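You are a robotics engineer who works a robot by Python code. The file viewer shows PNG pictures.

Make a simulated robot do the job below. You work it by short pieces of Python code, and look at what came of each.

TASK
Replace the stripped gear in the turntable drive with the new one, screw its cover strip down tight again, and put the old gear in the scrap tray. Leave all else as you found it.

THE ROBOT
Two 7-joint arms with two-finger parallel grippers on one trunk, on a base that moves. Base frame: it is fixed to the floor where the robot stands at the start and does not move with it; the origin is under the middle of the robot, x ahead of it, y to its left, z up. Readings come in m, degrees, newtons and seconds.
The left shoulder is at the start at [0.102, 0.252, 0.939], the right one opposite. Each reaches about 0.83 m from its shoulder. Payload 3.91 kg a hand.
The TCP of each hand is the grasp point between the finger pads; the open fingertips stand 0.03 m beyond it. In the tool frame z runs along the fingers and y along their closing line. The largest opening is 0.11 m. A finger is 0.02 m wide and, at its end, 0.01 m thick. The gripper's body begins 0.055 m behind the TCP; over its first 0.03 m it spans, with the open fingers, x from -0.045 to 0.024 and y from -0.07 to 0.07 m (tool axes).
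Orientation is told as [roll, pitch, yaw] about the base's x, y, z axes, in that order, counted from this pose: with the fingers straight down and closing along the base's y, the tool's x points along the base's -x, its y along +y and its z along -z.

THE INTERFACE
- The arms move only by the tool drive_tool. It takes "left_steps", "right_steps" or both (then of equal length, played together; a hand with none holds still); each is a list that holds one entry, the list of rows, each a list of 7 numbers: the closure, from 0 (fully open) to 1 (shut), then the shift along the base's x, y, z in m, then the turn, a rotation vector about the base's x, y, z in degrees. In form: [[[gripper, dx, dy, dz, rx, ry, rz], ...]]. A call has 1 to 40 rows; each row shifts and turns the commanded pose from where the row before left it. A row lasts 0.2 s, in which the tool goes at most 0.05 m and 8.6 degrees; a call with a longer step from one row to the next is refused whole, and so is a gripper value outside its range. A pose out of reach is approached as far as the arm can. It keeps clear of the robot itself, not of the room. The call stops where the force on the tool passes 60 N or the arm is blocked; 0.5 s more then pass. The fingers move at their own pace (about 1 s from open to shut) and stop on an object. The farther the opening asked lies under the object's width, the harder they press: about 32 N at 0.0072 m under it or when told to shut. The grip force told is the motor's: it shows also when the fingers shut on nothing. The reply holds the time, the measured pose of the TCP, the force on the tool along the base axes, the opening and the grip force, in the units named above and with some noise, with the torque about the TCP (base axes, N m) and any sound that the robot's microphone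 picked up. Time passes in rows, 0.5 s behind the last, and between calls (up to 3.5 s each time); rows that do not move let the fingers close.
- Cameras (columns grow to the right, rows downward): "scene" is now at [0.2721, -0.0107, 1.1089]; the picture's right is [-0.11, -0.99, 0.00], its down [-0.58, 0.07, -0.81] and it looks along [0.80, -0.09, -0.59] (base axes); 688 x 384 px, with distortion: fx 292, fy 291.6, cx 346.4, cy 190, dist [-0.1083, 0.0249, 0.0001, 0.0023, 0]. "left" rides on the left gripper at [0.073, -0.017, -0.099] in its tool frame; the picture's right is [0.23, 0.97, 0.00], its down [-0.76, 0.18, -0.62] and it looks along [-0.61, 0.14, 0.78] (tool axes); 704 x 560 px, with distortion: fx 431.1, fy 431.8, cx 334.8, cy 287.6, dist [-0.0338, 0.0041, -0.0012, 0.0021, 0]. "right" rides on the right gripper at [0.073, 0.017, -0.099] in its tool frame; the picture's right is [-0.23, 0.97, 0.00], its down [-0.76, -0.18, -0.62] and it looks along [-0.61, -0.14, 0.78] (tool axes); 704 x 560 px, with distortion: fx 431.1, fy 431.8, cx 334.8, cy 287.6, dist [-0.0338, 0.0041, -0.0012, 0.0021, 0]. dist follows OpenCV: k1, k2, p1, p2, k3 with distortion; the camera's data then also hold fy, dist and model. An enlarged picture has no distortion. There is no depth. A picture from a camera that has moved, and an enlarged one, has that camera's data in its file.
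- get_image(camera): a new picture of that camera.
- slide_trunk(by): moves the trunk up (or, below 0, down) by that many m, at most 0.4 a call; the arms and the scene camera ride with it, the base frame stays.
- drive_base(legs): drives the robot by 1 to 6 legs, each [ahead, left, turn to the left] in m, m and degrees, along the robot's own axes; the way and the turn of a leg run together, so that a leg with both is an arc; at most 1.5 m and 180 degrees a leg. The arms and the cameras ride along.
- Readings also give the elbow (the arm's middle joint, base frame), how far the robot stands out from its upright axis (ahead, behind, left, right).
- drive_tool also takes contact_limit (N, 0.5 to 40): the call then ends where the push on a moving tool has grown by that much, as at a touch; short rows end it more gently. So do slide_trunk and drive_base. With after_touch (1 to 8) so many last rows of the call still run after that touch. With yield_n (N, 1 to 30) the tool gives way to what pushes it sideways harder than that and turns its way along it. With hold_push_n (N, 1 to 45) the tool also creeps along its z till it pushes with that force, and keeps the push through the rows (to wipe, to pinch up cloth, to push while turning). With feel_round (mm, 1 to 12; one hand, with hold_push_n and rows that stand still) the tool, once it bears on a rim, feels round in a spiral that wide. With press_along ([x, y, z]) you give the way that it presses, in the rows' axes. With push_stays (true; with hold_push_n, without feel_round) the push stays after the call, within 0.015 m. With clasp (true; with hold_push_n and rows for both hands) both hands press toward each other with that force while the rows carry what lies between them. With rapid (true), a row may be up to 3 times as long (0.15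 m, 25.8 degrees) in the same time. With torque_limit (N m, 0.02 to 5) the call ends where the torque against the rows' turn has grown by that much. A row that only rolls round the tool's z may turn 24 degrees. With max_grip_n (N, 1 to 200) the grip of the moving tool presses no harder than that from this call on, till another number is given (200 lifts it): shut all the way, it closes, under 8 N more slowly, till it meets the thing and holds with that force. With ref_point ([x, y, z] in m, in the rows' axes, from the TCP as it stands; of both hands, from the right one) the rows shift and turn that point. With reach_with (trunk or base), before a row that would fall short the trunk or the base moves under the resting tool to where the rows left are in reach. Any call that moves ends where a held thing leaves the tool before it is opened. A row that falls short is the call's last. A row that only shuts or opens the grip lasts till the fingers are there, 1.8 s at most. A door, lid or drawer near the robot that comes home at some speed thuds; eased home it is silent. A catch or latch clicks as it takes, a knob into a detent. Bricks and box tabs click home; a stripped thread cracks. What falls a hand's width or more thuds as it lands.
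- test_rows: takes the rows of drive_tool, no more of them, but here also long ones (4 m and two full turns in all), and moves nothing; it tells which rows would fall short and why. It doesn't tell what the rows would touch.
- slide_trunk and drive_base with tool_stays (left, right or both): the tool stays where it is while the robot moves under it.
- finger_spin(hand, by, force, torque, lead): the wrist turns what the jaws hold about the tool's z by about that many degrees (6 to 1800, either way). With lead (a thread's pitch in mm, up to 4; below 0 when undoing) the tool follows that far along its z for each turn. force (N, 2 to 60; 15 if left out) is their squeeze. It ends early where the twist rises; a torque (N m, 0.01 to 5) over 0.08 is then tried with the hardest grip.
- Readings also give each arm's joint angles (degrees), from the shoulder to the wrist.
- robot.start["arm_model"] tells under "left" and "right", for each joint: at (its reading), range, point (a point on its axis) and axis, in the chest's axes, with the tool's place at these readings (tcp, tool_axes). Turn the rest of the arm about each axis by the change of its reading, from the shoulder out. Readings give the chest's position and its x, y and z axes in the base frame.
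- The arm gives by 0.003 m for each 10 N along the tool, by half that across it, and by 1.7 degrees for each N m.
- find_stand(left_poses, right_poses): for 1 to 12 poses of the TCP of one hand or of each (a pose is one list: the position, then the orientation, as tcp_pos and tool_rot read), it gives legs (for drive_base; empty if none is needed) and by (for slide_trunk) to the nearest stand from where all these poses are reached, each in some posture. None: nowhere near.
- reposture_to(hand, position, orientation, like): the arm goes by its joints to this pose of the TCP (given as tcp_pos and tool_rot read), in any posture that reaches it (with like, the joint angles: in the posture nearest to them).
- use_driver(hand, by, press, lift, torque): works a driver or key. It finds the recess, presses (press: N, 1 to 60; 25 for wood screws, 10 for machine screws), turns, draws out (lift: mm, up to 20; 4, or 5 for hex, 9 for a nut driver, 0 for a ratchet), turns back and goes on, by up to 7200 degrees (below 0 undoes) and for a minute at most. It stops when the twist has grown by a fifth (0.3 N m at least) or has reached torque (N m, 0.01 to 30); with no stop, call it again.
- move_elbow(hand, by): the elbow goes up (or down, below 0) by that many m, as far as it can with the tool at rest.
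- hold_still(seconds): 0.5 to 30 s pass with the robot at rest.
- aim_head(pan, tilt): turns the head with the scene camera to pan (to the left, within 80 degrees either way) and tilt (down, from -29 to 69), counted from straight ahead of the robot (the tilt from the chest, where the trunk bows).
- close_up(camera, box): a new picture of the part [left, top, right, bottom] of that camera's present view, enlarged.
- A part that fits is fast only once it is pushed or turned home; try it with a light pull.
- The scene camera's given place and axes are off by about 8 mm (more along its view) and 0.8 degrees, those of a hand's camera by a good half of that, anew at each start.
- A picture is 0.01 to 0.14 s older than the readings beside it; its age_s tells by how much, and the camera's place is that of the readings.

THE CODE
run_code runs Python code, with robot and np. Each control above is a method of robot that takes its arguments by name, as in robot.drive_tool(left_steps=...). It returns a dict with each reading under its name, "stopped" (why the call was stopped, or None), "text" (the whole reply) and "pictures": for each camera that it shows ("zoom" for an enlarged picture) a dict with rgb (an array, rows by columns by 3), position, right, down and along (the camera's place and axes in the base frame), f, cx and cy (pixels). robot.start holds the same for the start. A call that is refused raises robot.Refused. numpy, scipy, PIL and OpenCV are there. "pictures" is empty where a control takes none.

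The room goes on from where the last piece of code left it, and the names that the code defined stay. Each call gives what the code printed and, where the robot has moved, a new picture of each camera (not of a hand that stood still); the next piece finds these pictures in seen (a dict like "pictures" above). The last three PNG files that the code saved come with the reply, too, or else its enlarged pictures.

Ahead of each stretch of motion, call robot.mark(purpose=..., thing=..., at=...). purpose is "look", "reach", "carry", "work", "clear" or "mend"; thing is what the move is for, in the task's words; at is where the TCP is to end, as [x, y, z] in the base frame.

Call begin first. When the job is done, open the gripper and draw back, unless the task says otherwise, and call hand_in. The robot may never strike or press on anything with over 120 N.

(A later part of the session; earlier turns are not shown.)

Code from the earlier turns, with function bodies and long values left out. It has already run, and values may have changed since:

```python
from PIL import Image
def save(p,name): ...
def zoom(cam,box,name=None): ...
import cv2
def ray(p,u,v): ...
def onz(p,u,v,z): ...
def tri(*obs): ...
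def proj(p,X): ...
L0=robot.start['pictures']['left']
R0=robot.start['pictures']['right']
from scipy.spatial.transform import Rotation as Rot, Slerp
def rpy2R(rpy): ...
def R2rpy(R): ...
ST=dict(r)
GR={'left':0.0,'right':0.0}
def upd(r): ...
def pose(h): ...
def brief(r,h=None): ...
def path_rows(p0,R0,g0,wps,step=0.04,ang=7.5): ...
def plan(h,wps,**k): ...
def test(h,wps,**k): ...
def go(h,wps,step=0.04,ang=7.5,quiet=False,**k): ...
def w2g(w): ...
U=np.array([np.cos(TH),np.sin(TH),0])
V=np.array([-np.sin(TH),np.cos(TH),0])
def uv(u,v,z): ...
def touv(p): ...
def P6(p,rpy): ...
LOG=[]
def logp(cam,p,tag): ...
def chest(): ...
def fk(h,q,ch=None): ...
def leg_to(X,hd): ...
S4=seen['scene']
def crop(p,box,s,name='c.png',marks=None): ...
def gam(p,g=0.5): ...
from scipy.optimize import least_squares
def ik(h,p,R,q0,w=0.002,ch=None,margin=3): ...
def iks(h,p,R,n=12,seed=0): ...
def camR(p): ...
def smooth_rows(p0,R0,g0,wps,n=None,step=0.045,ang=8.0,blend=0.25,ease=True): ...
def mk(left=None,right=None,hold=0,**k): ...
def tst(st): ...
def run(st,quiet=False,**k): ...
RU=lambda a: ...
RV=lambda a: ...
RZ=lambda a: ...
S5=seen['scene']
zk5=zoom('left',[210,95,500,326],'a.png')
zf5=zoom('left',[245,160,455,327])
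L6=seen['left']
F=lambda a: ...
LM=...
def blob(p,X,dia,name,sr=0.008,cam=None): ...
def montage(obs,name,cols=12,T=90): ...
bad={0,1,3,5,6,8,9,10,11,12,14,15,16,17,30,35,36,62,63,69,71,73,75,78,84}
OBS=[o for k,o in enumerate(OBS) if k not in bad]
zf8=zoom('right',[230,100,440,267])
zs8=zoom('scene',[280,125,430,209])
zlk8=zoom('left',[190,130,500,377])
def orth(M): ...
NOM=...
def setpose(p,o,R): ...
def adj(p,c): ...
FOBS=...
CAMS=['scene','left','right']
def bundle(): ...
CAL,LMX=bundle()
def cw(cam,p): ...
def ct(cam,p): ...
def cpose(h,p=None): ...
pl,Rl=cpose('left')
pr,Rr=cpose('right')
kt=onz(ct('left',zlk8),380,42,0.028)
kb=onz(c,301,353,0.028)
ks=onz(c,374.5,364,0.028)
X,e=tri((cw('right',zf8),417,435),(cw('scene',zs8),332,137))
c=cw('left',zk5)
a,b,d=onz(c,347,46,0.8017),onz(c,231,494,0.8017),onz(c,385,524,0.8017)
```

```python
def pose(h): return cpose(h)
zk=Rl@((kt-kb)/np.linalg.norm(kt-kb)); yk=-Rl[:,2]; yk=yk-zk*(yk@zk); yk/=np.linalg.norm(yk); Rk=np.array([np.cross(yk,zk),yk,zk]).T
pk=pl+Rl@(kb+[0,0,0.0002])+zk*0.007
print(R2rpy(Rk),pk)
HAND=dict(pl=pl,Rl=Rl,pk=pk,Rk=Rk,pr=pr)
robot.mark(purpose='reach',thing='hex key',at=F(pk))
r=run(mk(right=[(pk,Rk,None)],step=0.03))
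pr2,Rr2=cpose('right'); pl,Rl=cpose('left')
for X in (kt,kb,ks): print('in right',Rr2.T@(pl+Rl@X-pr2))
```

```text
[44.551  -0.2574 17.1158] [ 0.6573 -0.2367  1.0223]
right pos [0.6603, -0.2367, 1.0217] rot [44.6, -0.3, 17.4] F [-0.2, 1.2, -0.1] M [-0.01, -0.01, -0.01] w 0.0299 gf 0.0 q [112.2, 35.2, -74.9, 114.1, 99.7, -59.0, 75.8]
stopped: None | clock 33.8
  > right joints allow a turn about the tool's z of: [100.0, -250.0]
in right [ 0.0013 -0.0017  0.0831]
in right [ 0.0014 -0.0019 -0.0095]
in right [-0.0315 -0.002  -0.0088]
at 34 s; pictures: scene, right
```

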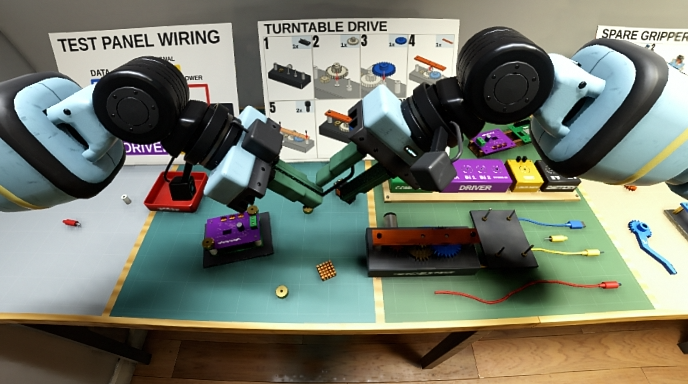

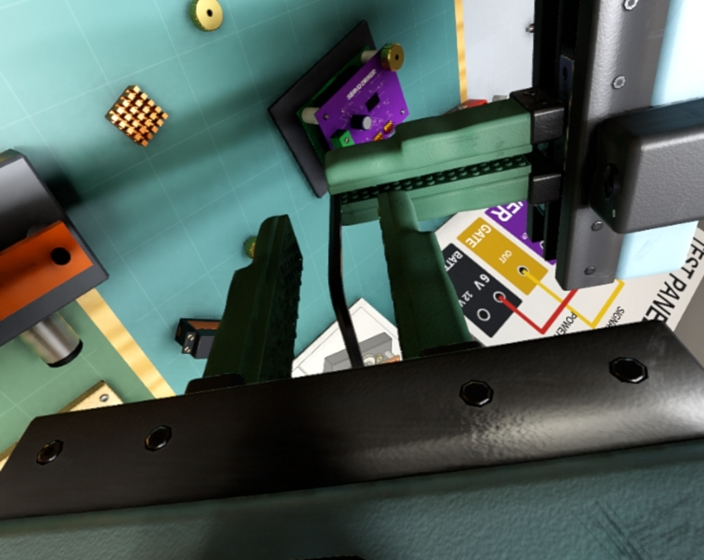

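```python
R9=seen['right']
print(pr2,R2rpy(Rr2),pl,R2rpy(Rl),ST['left_tcp_pos'])
c=cw('right',R9)
for n in ['N1','N3','sL']:
    b=blob(R9,LMX[n],LM[n][1],n,cam=c); print(n,b[0],proj(c,LMX[n]),(b[0]-proj(c,LMX[n]))/b[1]*1000)
zf9=zoom('right',[220,180,470,380]); save(gam(zf9,0.5),'a.png')
zs9=zoom('scene',[280,125,430,209]); save(gam(zs9,0.6),'b.png')
print(zs9['position'],zs8['position'],S4['position'],S5['position'])
```

```text
[ 0.6577 -0.2348  1.0227] [44.514  -0.2989 17.4724] [ 0.6395 -0.1802  1.0016] [  0.5397 -45.3532 -73.1002] [0.6398, -0.1814, 1.0019]
N1 [209.2539  12.5834] [207.3387  14.1527] [ 1.2255 -1.0041]
N3 [396.462   56.7582] [394.9569  58.5277] [ 1.2272 -1.4428]
sL [ 58.0007 255.6012] [ 58.1102 257.5791] [-0.0532 -0.9607]
[ 0.4298 -0.3057  1.2744] [ 0.4296 -0.3059  1.2749] [ 0.43   -0.3058  1.2735] [ 0.43   -0.3057  1.2735]
at 34 s; pictures: a.png, b.png
```

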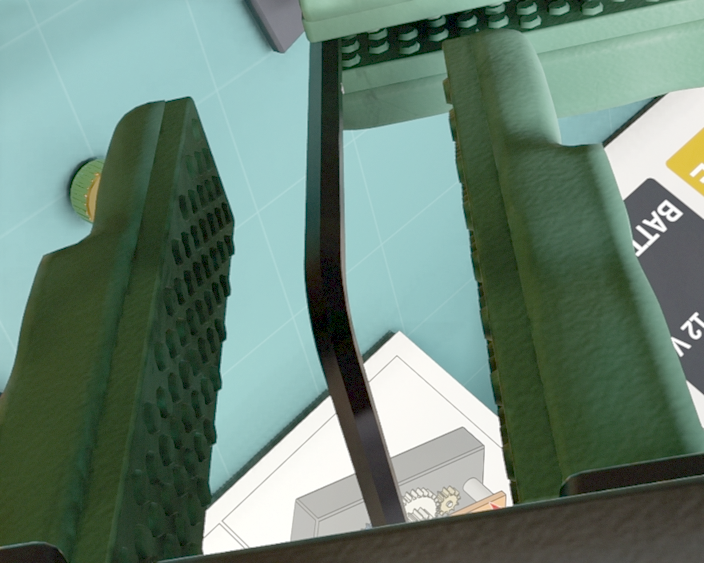

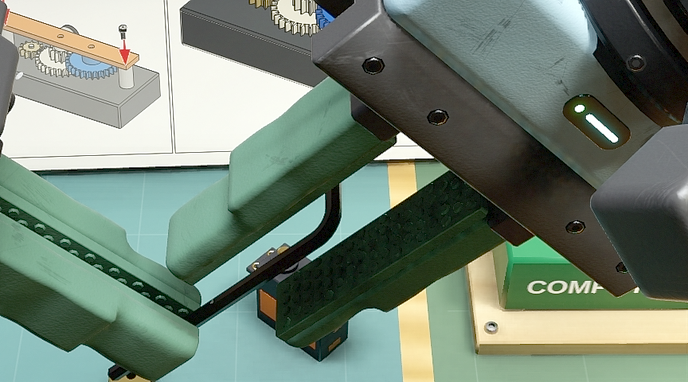

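```python
def pose(h): return np.array(ST[h+'_tcp_pos'],float), rpy2R(ST[h+'_tool_rot'])
def onplane(p,u,v,ax,val):
    o,d=ray(p,u,v); return o+d*(val-o[ax])/d[ax]
c=ct('right',zf9)
print(onplane(c,325,55,0,0),onplane(c,324.5,255,0,0),onplane(c,386,520,2,-0.008))
pl,Rl=pose('left'); pr2,Rr2=pose('right')
for X in (kt,kb,ks): print('in right by TCP readings',Rr2.T@(pl+Rl@X-pr2))
cs=cw('scene',zs9)
for t in [(0.0095,-0.0158,0.03),(-0.0095,-0.0158,0.03),(0.0095,0.0158,0.03)]: print(t,proj(cs,pr2+Rr2@np.array(t)))
```

```text
[ 0.     -0.0009  0.0519] [ 0.     -0.0012  0.0046] [-0.03   -0.0009 -0.008 ]
in right by TCP readings [0.0034 0.0001 0.0832]
in right by TCP readings [ 0.0034 -0.0001 -0.0094]
in right by TCP readings [-0.0295 -0.0001 -0.0087]
(0.0095, -0.0158, 0.03) [280.7047 330.9121]
(-0.0095, -0.0158, 0.03) [281.3788 279.6902]
(0.0095, 0.0158, 0.03) [196.1711 279.5737]
at 34 s; pictures: none, as the robot has not moved
```

```python
d=Rr2@np.array([0.0018,-0.0007,0])
r=run({'right_steps':[[[w2g(0.015),*F(d),0,0,0],[1,0,0,0,0,0,0],[1,0,0,0,0,0,0],[1,0,0,0,0,0,0]]]},max_grip_n=200)
brief(r,'left')
z=zoom('right',[220,130,470,330]); save(gam(z,0.5),'a.png')
z=zoom('scene',[280,125,430,209]); save(gam(z,0.6),'b.png')
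```

```text
right pos [0.658, -0.237, 1.0217] rot [44.6, -0.4, 17.4] F [-0.8, 0.5, 0.4] M [0.04, 0.03, 0.0] w 0.0035 gf 31.7 q [112.1, 35.5, -74.8, 114.6, 99.6, -58.9, 76.0]
stopped: None | clock 34.9
  > right joints allow a turn about the tool's z of: [100.0, -250.0]
left pos [0.6398, -0.1815, 1.0017] rot [0.5, -45.3, -73.1] F [0.0, -0.4, -0.9] M [-0.04, -0.02, 0.0] w 0.0037 gf 16.8 q [105.6, 45.4, -70.9, 118.7, 101.2, -59.8, -20.8]
stopped: None | clock 34.9
  > right joints allow a turn about the tool's z of: [100.0, -250.0]
at 35 s; pictures: scene, right, a.png, b.png
```

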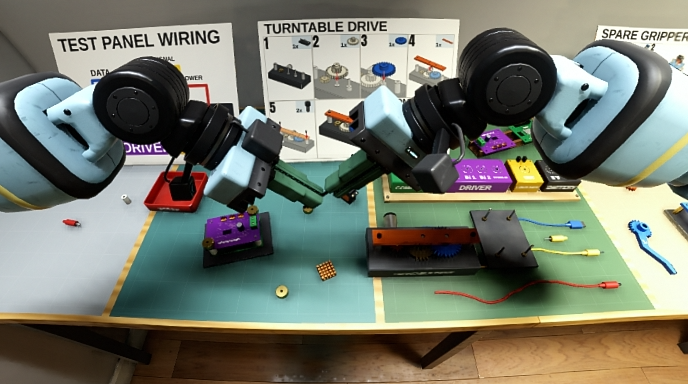

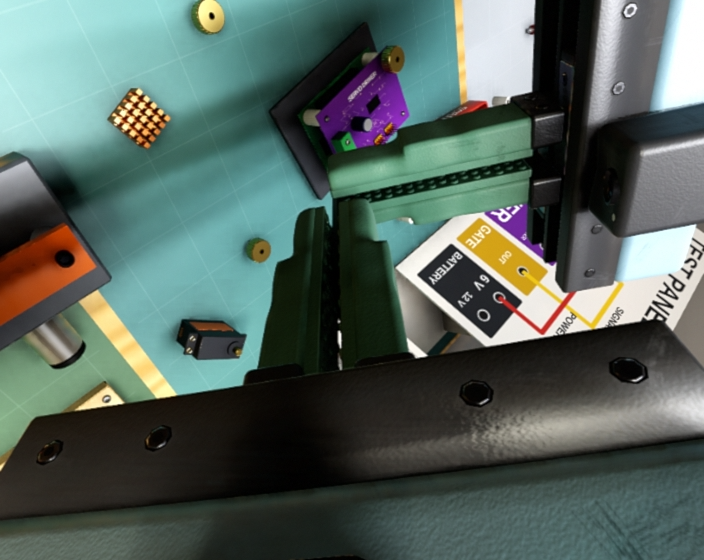

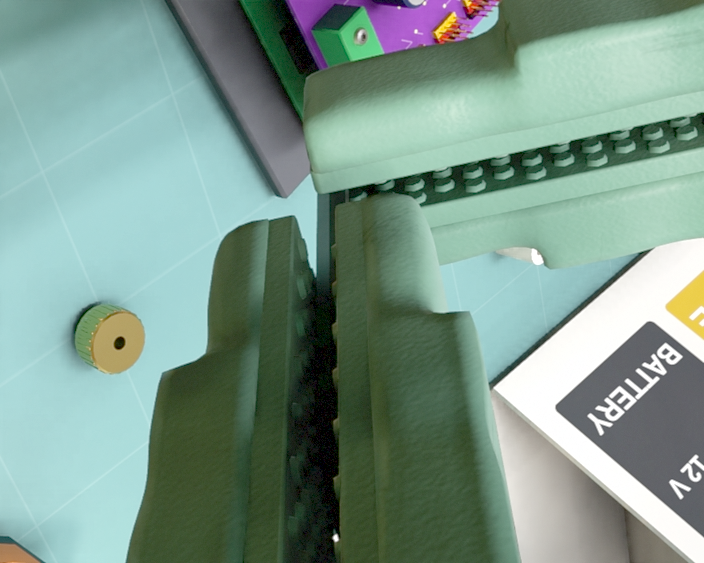

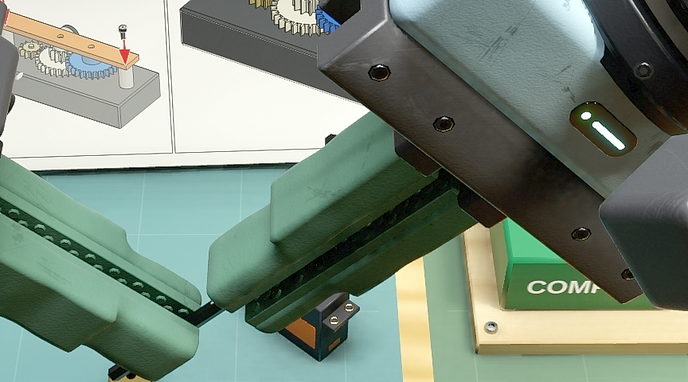

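```python
HAND.update(pl=pose('left')[0],Rl=pose('left')[1],pr=pose('right')[0],Rr=pose('right')[1])
robot.mark(purpose='clear',thing='hex key',at=F(uv(0.565,-0.31,1.01)))
pl,Rl=pose('left'); g=w2g(0.03); d=-Rl[:,2]*0.008
r=run({'left_steps':[[[g,0,0,0,0,0,0],[g,*F(d),0,0,0],[g,*F(d),0,0,0]]]},quiet=True)
RD=rpy2R([0,0,17.1])
TIP=np.array([0,0,0.0835])
tgt=np.array([LMX['sL'][0],LMX['sL'][1],0.8742+0.012+TIP[2]])
robot.mark(purpose='carry',thing='hex key',at=F(tgt))
st=mk(left=[(uv(0.565,-0.31,1.01),None,w2g(0.05))],right=[(tgt+[0,0,0.025],RD,None),(tgt,None,None)])
if tst(st): r=run(st)
```

```text
{'left_steps': 9, 'right_steps': 9} every row is in reach
left pos [0.6312, -0.1305, 1.0105] rot [0.5, -45.3, -73.1] F [0.4, -1.1, 0.0] M [-0.02, 0.0, 0.03] w 0.0486 gf 0.2 q [104.1, 52.3, -67.1, 118.0, 107.6, -63.2, -28.5]
right pos [0.6808, -0.2834, 0.9695] rot [0.1, -0.3, 17.2] F [0.8, -0.2, 0.3] M [-0.02, -0.01, 0.01] w 0.0035 gf 31.7 q [125.5, 22.8, -90.5, 105.7, 96.5, -90.3, 82.6]
stopped: None | clock 38.7
  > left joints allow a turn about the tool's z of: [140.0, -240.0]
  > right joints allow a turn about the tool's z of: [90.0, -250.0]
at 39 s; pictures: scene, right, left
```

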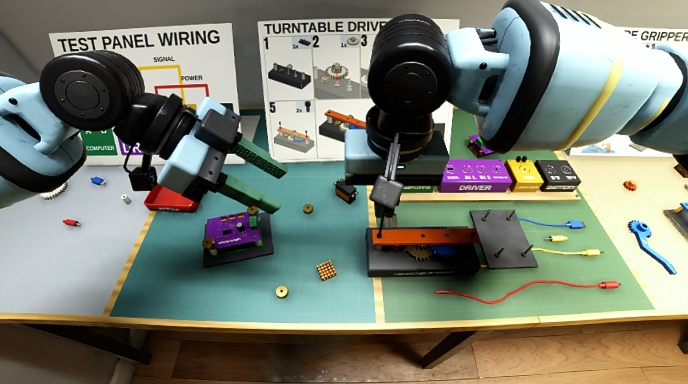

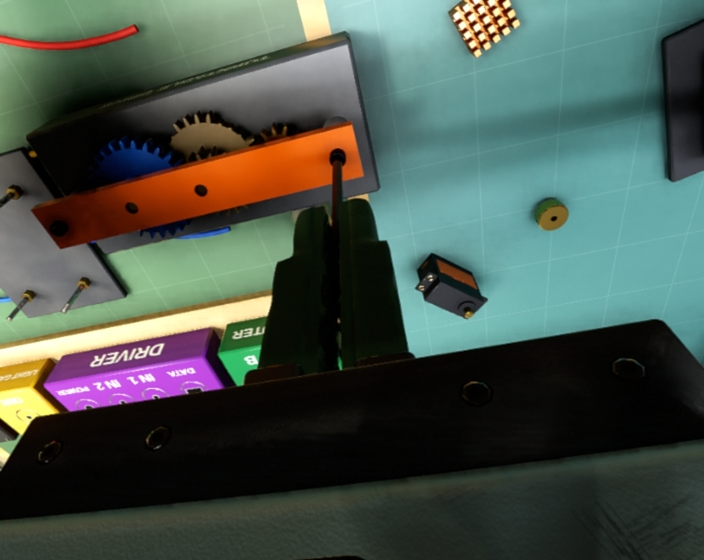

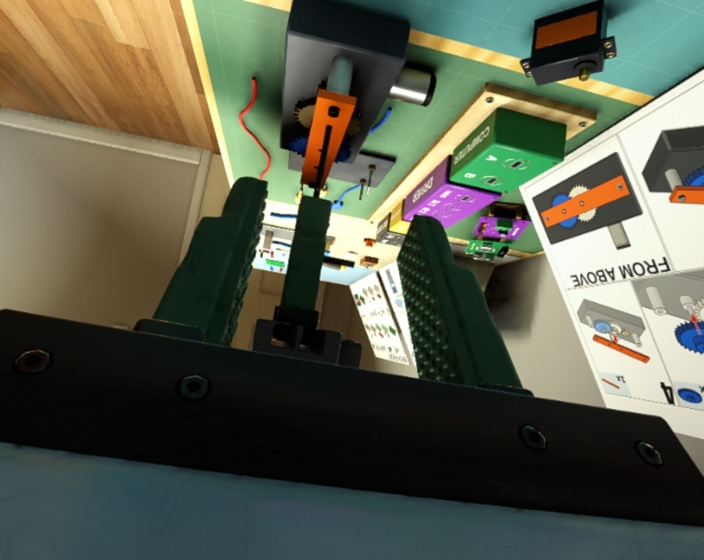

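```python
def zat(cam,X,half=0.025,g=0.6,name=None):
    p=robot.get_image(camera=cam)['pictures'][cam]; c=cw(cam,p); q=proj(c,X); d=(np.array(X)-c['position'])@c['along']
    H,W=p['rgb'].shape[:2]; hw=max(half*p['f']/d,W/12); hh=hw*H/W
    x=float(np.clip(q[0],hw,W-hw)); y=float(np.clip(q[1],hh,H-hh))
    z=zoom(cam,[int(round(x-hw)),int(round(y-hh)),int(round(x+hw)),int(round(y+hh))])
    if name: save(gam(z,g),name)
    return z
R10=seen['right'];L10=seen['left']
X=LMX['sL']+[0,0,0.012]
za=zat('left',X+[0,0,0.012],half=0.04,name='a.png'); zb=zat('right',X,name='b.png'); zc=zat('scene',X,name='c.png')
```

```text
at 39 s; pictures: a.png, b.png, c.png
```

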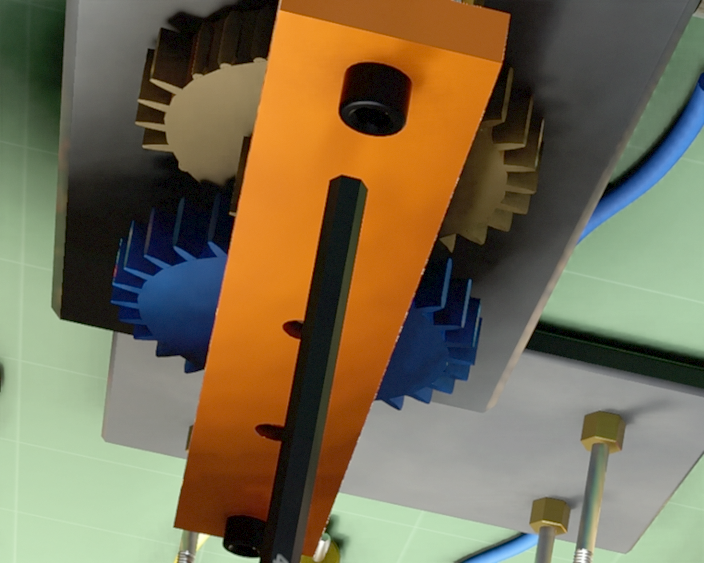

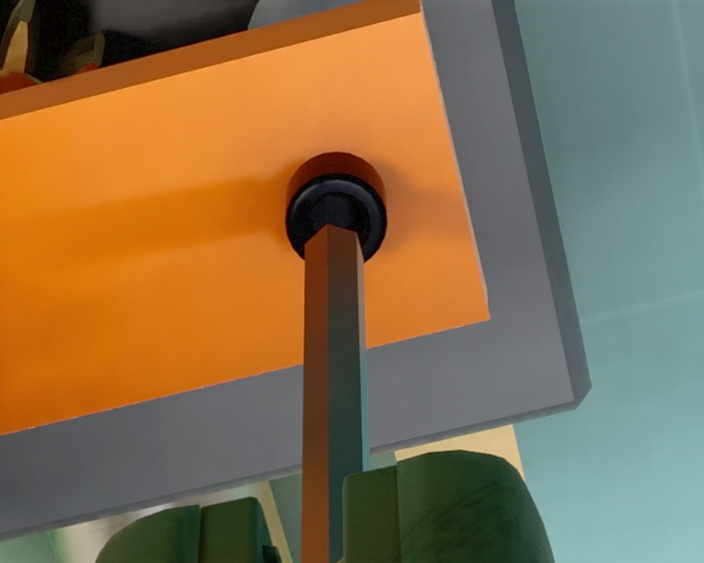

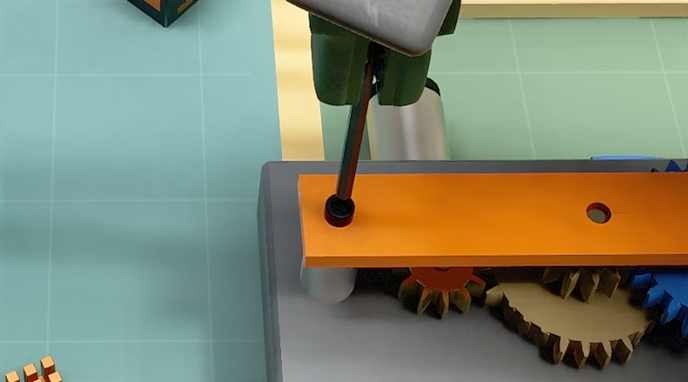

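```python
ca,cb=cw('left',za),cw('right',zb)
T,e1=tri((ca,348,187),(cb,335,251)); Hh,e2=tri((ca,373,113),(cb,336.5,220))
print(T,e1,Hh,e2,'tip-head uv',touv(T-Hh)*1000)
pc,Rc=cpose('right'); print('tip in tool',Rc.T@(T-pc))
def planeN(c,a,b):
    n=np.cross(ray(c,*a)[1],ray(c,*b)[1]); return n/np.linalg.norm(n)
d=np.cross(planeN(ca,(347,192),(282,555)),planeN(cb,(335,260),(336,460))); d/=np.linalg.norm(d); print('dir',touv(d),Rc.T@d)
print(onplane(ct('right',zb),335,251,2,0.0835))
```

```text
[ 0.6792 -0.2842  0.8839] [0.0002, 0.0002] [ 0.6807 -0.2839  0.8742] [0.0002, 0.0002] tip-head uv [-1.4803  0.1351  9.7294]
tip in tool [0.0002 0.0003 0.0843]
dir [-0.0056 -0.0058  1.    ] [ 0.0031 -0.0053 -1.    ]
[0.0007 0.0004 0.0835]
at 39 s; pictures: none, as the robot has not moved
```

```python
TIP=np.array([0.0004,0.0003,0.084])
def nudge(h,d,rv=(0,0,0),n=1,hold=0,g=None,**k):
    g=GR[h] if g is None else g
    return run({h+'_steps':[[[g,*F(np.array(d)/n),*F(np.array(rv)/n)]]*n+[[g,0,0,0,0,0,0]]*hold]},**k)
robot.mark(purpose='work',thing='cover strip screw',at=[0.6823,-0.2831,0.957])
r=nudge('right',Hh+[0,0,0.005]-T)
OVER_L=pose('right')
r=upd(robot.use_driver(hand='right',by=-20,press=10,lift=5,torque=1.0))
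brief(r,'right')
z=zoom('scene',[360,205,495,281],'a.png'); za=zat('left',X,half=0.04,name='b.png')
```

```text
right pos [0.6829, -0.2832, 0.9645] rot [0.1, -0.3, 17.2] F [0.2, 0.6, -0.7] M [0.01, 0.03, 0.0] w 0.0035 gf 32.1 q [125.1, 22.8, -90.8, 105.4, 96.1, -90.0, 82.2]
stopped: None | clock 39.2
  > right joints allow a turn about the tool's z of: [90.0, -250.0]
right pos [0.6822, -0.2833, 0.9611] rot [-0.9, 1.0, 161.5] F [-0.2, 0.4, 0.3] M [0.0, -0.01, 0.03] w 0.0035 gf 32.2 q [115.2, 22.1, -79.8, 106.1, 88.2, -99.1, -61.2]
stopped: None | clock 87.5
  > turned: -19.0
at 88 s; pictures: scene, right, a.png, b.png
```

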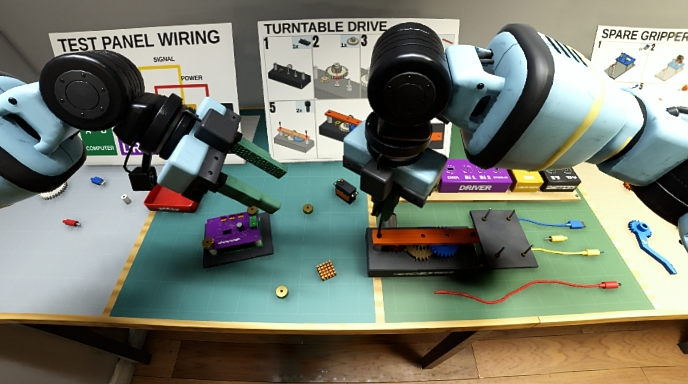

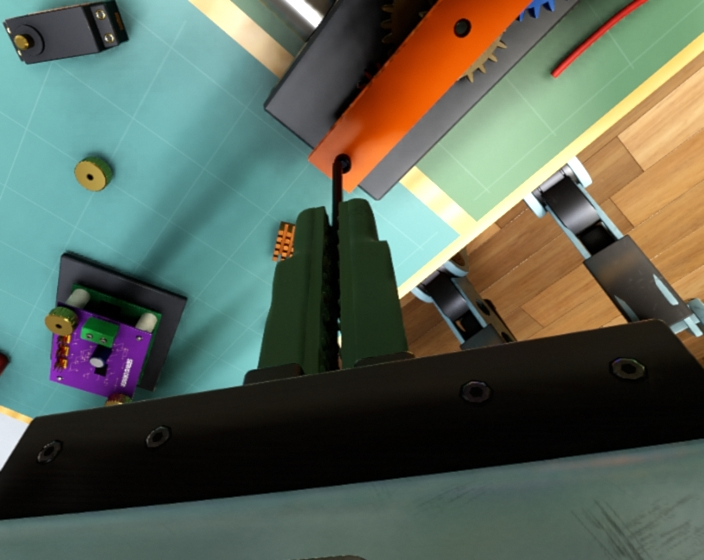

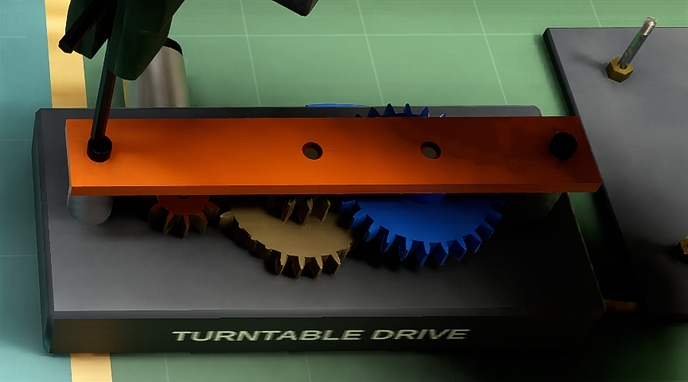

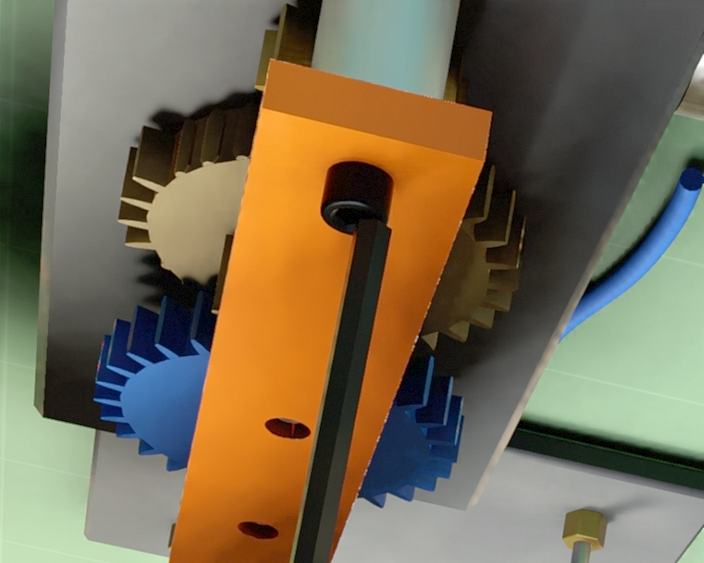

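```python
print(r['text'])
zb0=zb
zb=zat('right',LMX['sL']+[0,0,0.006],name='a.png',g=0.45)
print(onplane(ct('right',zb0),335,251,2,0.084), proj(ct('right',zb),TIP))
save(gam(za,0.45),'b.png'); crop(gam(zb0,0.35),(260,130,420,290),4,'c.png')
```

```text
clock: 87.5
left_tcp_pos: [0.6312, -0.1306, 1.0106]
left_tool_rot: [0.5, -45.5, -73.1]
left_contact_force: [-0.2, -0.5, -0.1]
left_moment: [-0.03, 0.02, 0.0]
left_grip_width: 0.0486
left_finger_force: 0.0
left_joint angles: [104.2, 52.3, -67.1, 118.0, 107.6, -63.2, -28.5]
left_elbow: [0.3645, 0.194, 1.0709]
right_tcp_pos: [0.6822, -0.2833, 0.9611]
right_tool_rot: [-0.9, 1.0, 161.5]
right_contact_force: [-0.2, 0.4, 0.3]
right_moment: [0.0, -0.01, 0.03]
right_grip_width: 0.0035
right_finger_force: 32.2
right_joint angles: [115.2, 22.1, -79.8, 106.1, 88.2, -99.1, -61.2]
right_elbow: [0.704, -0.5892, 1.1013]
trunk travel left (down, up): [-0.379, 0.135]
robot x, y, heading: [0.2329, -0.3675, 16.8]
stands out: [0.526, 0.298, 0.572, 0.412]
chest position: [0.2802, -0.3518, 1.1239]
chest axes: [[0.8401, 0.2544, -0.4791], [-0.2898, 0.9571, 0.0], [0.4586, 0.1388, 0.8777]]
head pan, tilt: [0.0, 49.9]
turned: -19.0
[0.0005 0.0004 0.084 ] [346.4006 255.4372]
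at 88 s; pictures: a.png, b.png, c.png
```

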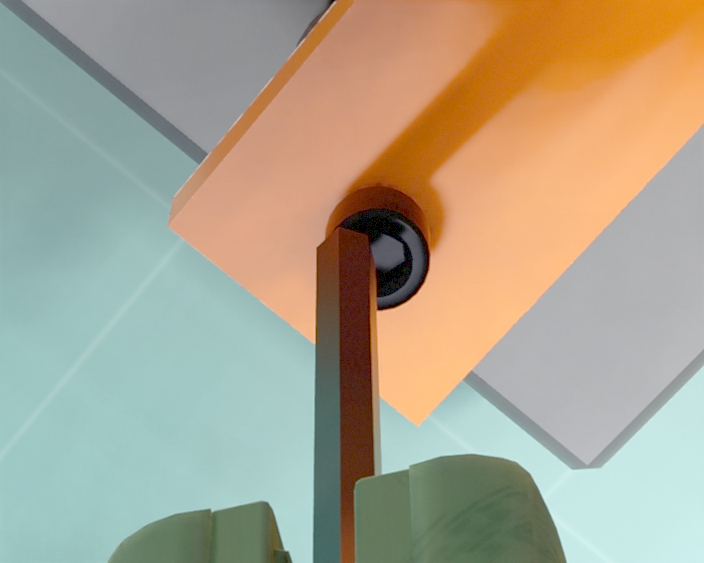

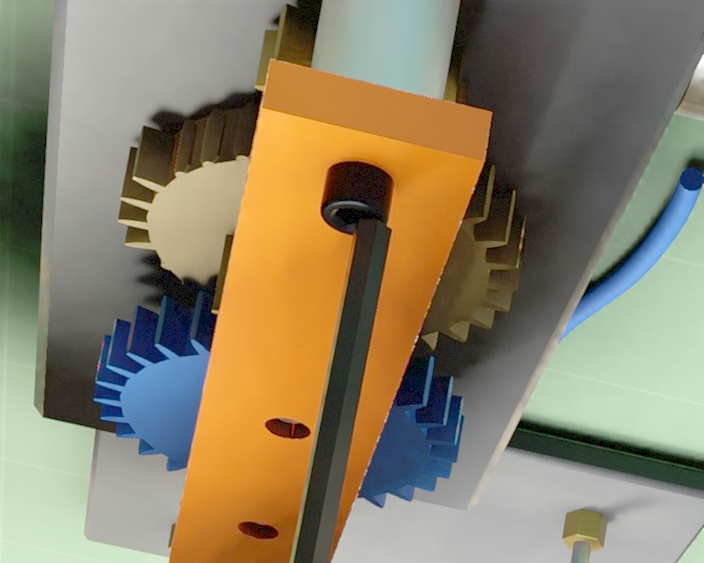

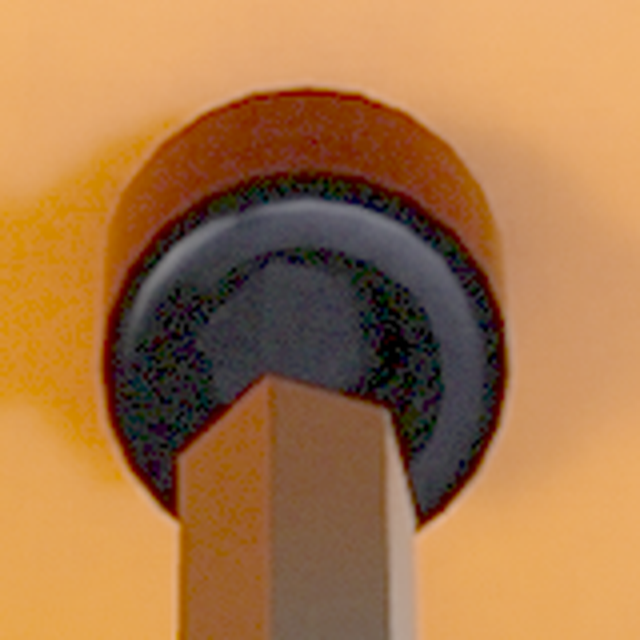

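```python
def zavg(cam,X,n=5,half=0.025):
    zs=[zat(cam,X,half) for i in range(n)]; z=dict(zs[0]); z['rgb']=np.mean([a['rgb'].astype(np.float32) for a in zs],0); return z
def topview(c,X,half,N=600,g=0.5,name=None,mark=True):
    """view from above on plane z=X[2]; picture up=+U, left=+V"""
    t=(np.arange(N)-(N-1)/2)/N*2*half; jj,ii=np.meshgrid(t,t)
    P=np.array(X)[None,None]-ii[...,None]*U-jj[...,None]*V
    q=proj(c,P.reshape(-1,3)).reshape(N,N,2).astype(np.float32)
    im=cv2.remap(c['rgb'].astype(np.float32),q[...,0],q[...,1],cv2.INTER_CUBIC)
    im=(255*(np.clip(im,0,255)/255)**g).astype(np.uint8).copy()
    if mark: cv2.drawMarker(im,(N//2,N//2),(0,255,0),cv2.MARKER_CROSS,11,1)
    if name: Image.fromarray(im).save(name)
    return im
zb=zavg('right',Hh); ca,cb=cw('left',za),cw('right',zb)
Hh=np.array([0.6812,-0.2832,0.8742])
topview(cb,Hh,0.0075,g=0.35,name='a.png'); topview(cw('right',zb0),Hh,0.0075,g=0.35,name='b.png'); save(gam(zb,0.45),'c.png')
```

```text
at 88 s; pictures: a.png, b.png, c.png
```

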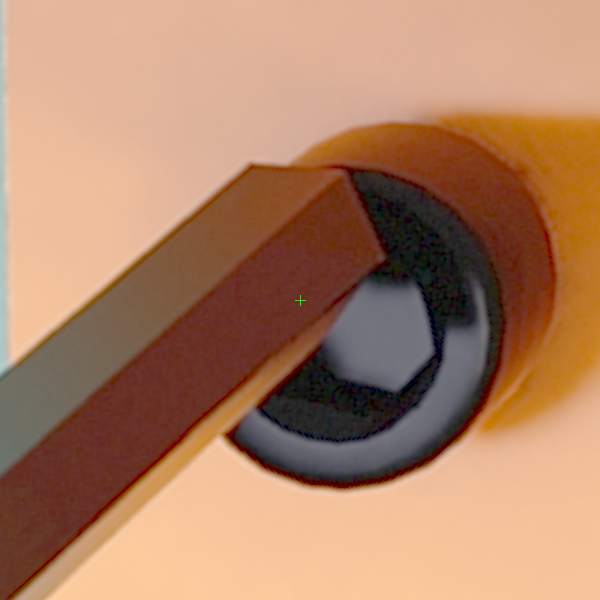

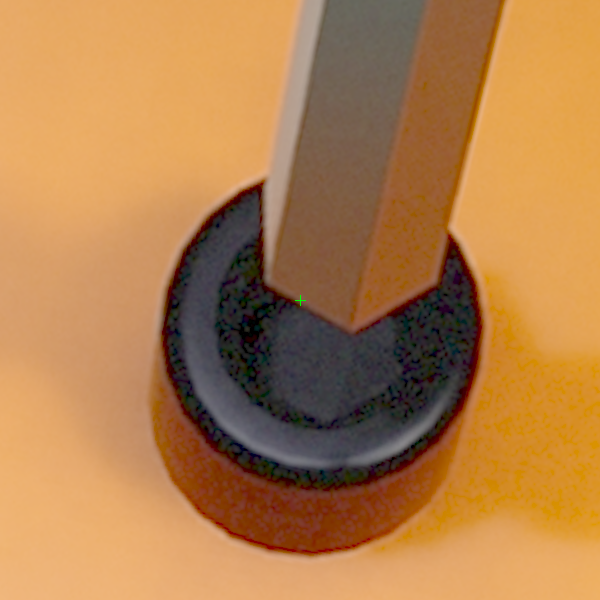

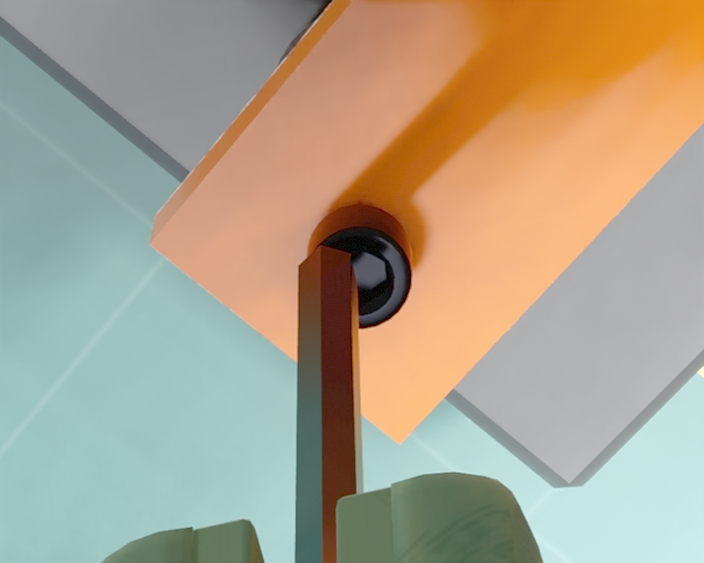

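```python
T,e1=tri((ca,373.5,229),(cb,328.5,273)); H2,e2=tri((ca,355,212),(cb,361.5,277))
print(T,e1,H2,e2,'tip-head uv',touv(T-H2)*1000)
p,R=pose('right'); Hb=p+R@TIP-(T-H2)
Ha=np.array([0.6808,-0.2834,0.9695])+rpy2R([0.1,-0.3,17.2])@TIP-uv(-0.00148,0.000135,0.00973)
print(Ha,Hb)
def tipgoal(tip,yaw): 
    R=rpy2R([0,0,yaw]); return np.array(tip)-R@TIP,R
rows=[[1,0,0,0.003,0,0,0]]+[[1,0,0,0,0,0,-21.15]]*10+[[1,0,0,0,0,0,20]]*15
print(robot.test_rows(right_steps=[rows])['text'])
```

```text
[ 0.6831 -0.2831  0.8761] [0.0001, 0.0001] [ 0.6809 -0.2846  0.8741] [0.0002, 0.0002] tip-head uv [2.5167 0.8184 1.9475]
[ 0.6822 -0.2827  0.8758] [ 0.6821 -0.2844  0.8752]
every row is in reach
at 88 s; pictures: scene
```

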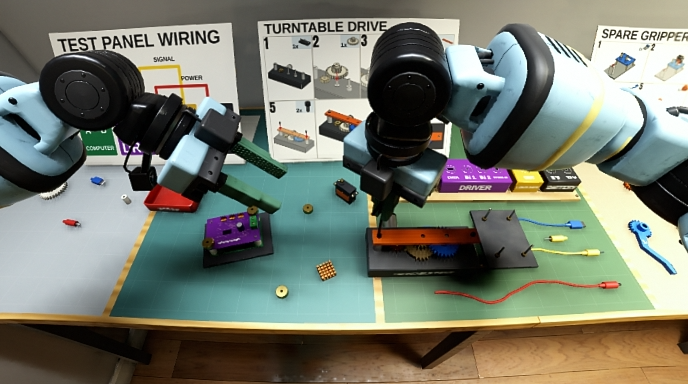

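```python
def yaw_now(h='right'):
    y=ST[h+'_tool_rot'][2]; est=YK[h]-ST[h+'_joint angles'][6]
    return y+360*round((est-y)/360)
YK={'right':95.0}
def roll_rows(d,g=1,mx=23.5):
    n=int(np.ceil(abs(d)/mx)); return [[g,0,0,0,0,0,float(d/n)]]*n if n else []
HL=(Ha+Hb)/2
p,R=pose('right'); y0=yaw_now(); pg,Rg=tipgoal(HL+[0,0,0.003],-30)
rv=Rot.from_matrix(rpy2R([0,0,y0])@R.T).as_rotvec(degrees=True)
rows=[[1,*F(pg-p),*F(rv)]]+roll_rows(-30-y0)
r=run({'right_steps':[rows]})
za=zat('left',X,half=0.03,name='a.png'); zb=zat('right',LMX['sL']+[0,0,0.006],name='b.png',g=0.45)
```

```text
right pos [0.6821, -0.2822, 0.9642] rot [-0.2, -0.1, -29.9] F [0.7, 0.5, -0.1] M [-0.01, 0.02, 0.0] w 0.0035 gf 31.8 q [114.5, 21.5, -78.6, 105.0, 88.8, -100.6, 129.8]
stopped: None | clock 90.0
  > right joints allow a turn about the tool's z of: [40.0, -300.0]
at 90 s; pictures: scene, right, a.png, b.png
```

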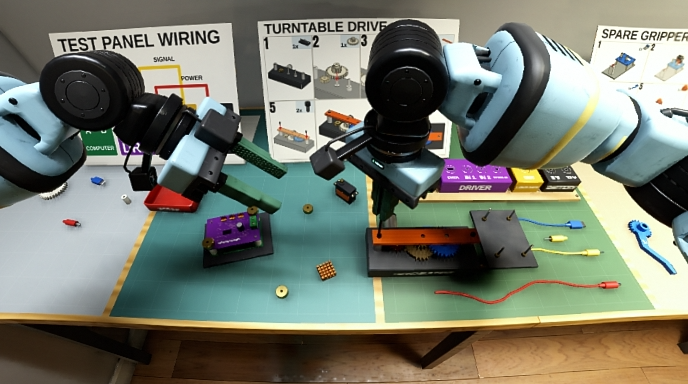

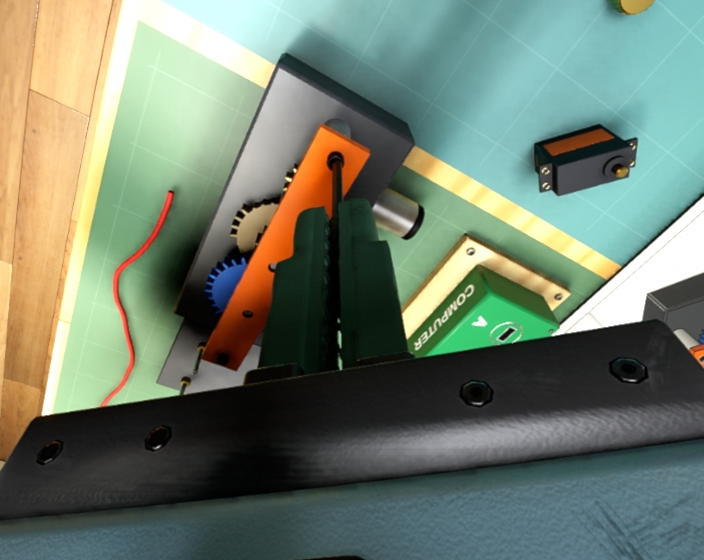

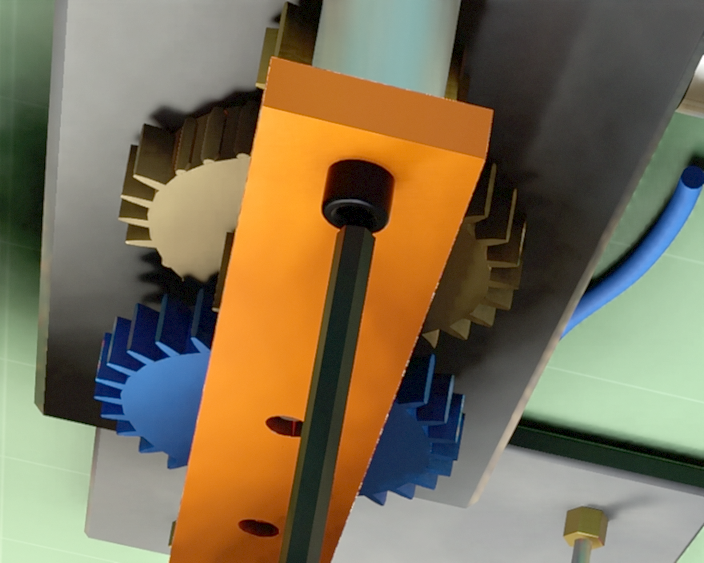

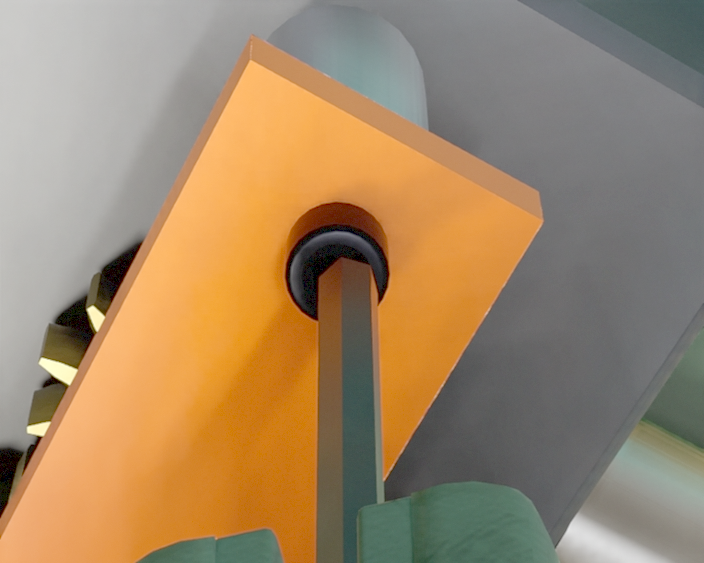

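```python
ca,cb=cw('left',za),cw('right',zb)
print(proj(ct('right',zb),TIP))
T,e1=tri((ca,357,234),(cb,349,284)); H2,e2=tri((ca,356,209.5),(cb,338,275))
print(T,e1,H2,e2,'tip-head uv',touv(T-H2)*1000)
p,R=pose('right'); Hc=p+R@TIP-(T-H2); print(Hc)
d=H2-T
if np.linalg.norm(d[:2])<0.002:
    rows=[[1,float(d[0]),float(d[1]),-0.001,0,0,0]]+[[1,0,0,-0.001,0,0,0]]*8
    r=run({'right_steps':[rows]},contact_limit=5)
    p,R=pose('right'); print('tip depth',(p+R@TIP-Hc)*1000)
za=zat('left',X,half=0.03,name='a.png'); zb=zat('right',LMX['sL']+[0,0,0.006],name='b.png',g=0.45)
```

```text
[349.2757 285.5548]
[ 0.6812 -0.2827  0.8778] [0.0002, 0.0002] [ 0.6811 -0.2838  0.8743] [0.0002, 0.0002] tip-head uv [0.4441 1.0387 3.4865]
[ 0.6818 -0.2832  0.8767]
right pos [0.6821, -0.2834, 0.9578] rot [-0.1, -0.1, -29.7] F [0.5, 0.8, -0.3] M [0.01, -0.01, -0.01] w 0.0035 gf 31.6 q [113.9, 21.8, -78.9, 105.4, 88.1, -100.2, 129.5]
stopped: stopped in row 9 (right hand): the force on the tool changed by as much as was asked; the commanded pose now lies on the row's line, as far along as the tool got | clock 92.4
  > right joints allow a turn about the tool's z of: [40.0, -300.0]
  > stopped in row 9 (right hand): the force on the tool changed by as much as was asked; the commanded pose now lies on the row's line, as far along as the tool got
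tip depth [ 0.1912  0.05   -2.9134]
at 92 s; pictures: scene, right, a.png, b.png
```

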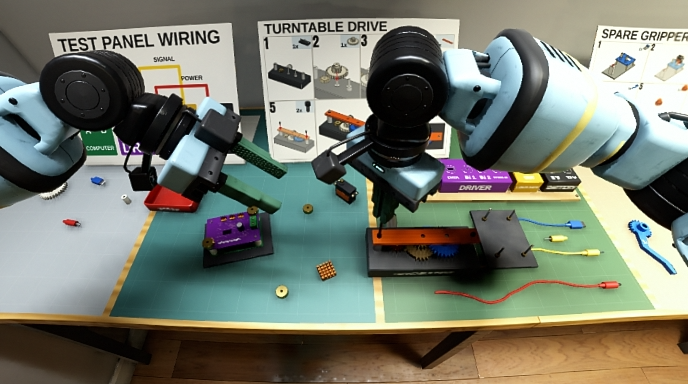

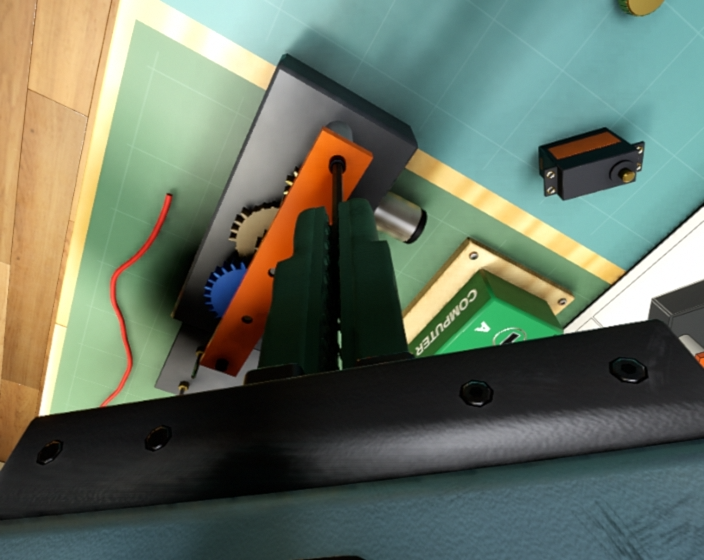

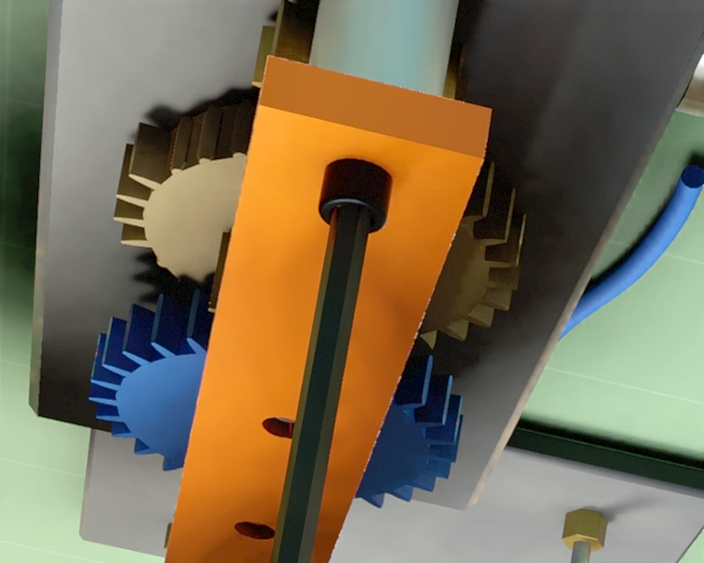

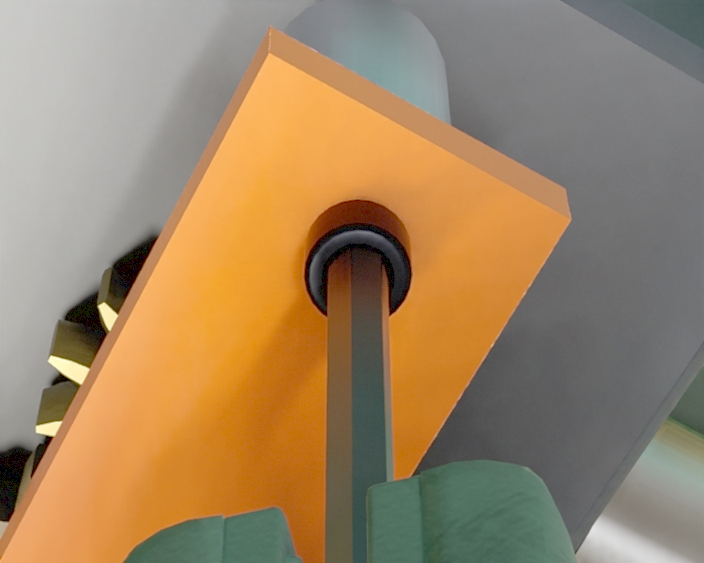

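```python
BOXL=[272,75,390,169]
z0=zoom('left',BOXL)
rows=[[1,0,0,0,0,0,6],[1,0,0,0,0,0,10],[1,0,0,0,0,0,14]]+roll_rows(250)+[[1,0,0,0,0,0,5]]
r=run({'right_steps':[rows]},hold_push_n=5,torque_limit=0.9)
p,R=pose('right'); print('tip',(p+R@TIP-Hc)*1000,yaw_now())
z1=zoom('left',BOXL)
def side(ps,name,box=None,g=0.6,s=1):
    ims=[gam(p,g)['rgb'] for p in ps]
    if box: ims=[a[box[1]:box[3],box[0]:box[2]] for a in ims]
    a=np.hstack(ims); Image.fromarray(cv2.resize(a,None,fx=s,fy=s,interpolation=cv2.INTER_CUBIC)).save(name)
side([z0,z1],'a.png',(230,30,520,330),s=2)
zb=zat('right',LMX['sL']+[0,0,0.006],name='b.png',g=0.45)
```

```text
right pos [0.682, -0.2833, 0.9583] rot [0.2, 0.1, -104.8] F [0.7, 1.3, 5.1] M [0.14, -0.02, 0.0] w 0.0035 gf 31.8 q [112.5, 21.6, -77.2, 105.5, 87.1, -101.7, -155.4]
stopped: None | clock 96.7
  > right joints allow a turn about the tool's z of: [330.0, -10.0]
tip [ 0.9485  0.2681 -2.41  ] 255.2
at 97 s; pictures: scene, right, a.png, b.png
```

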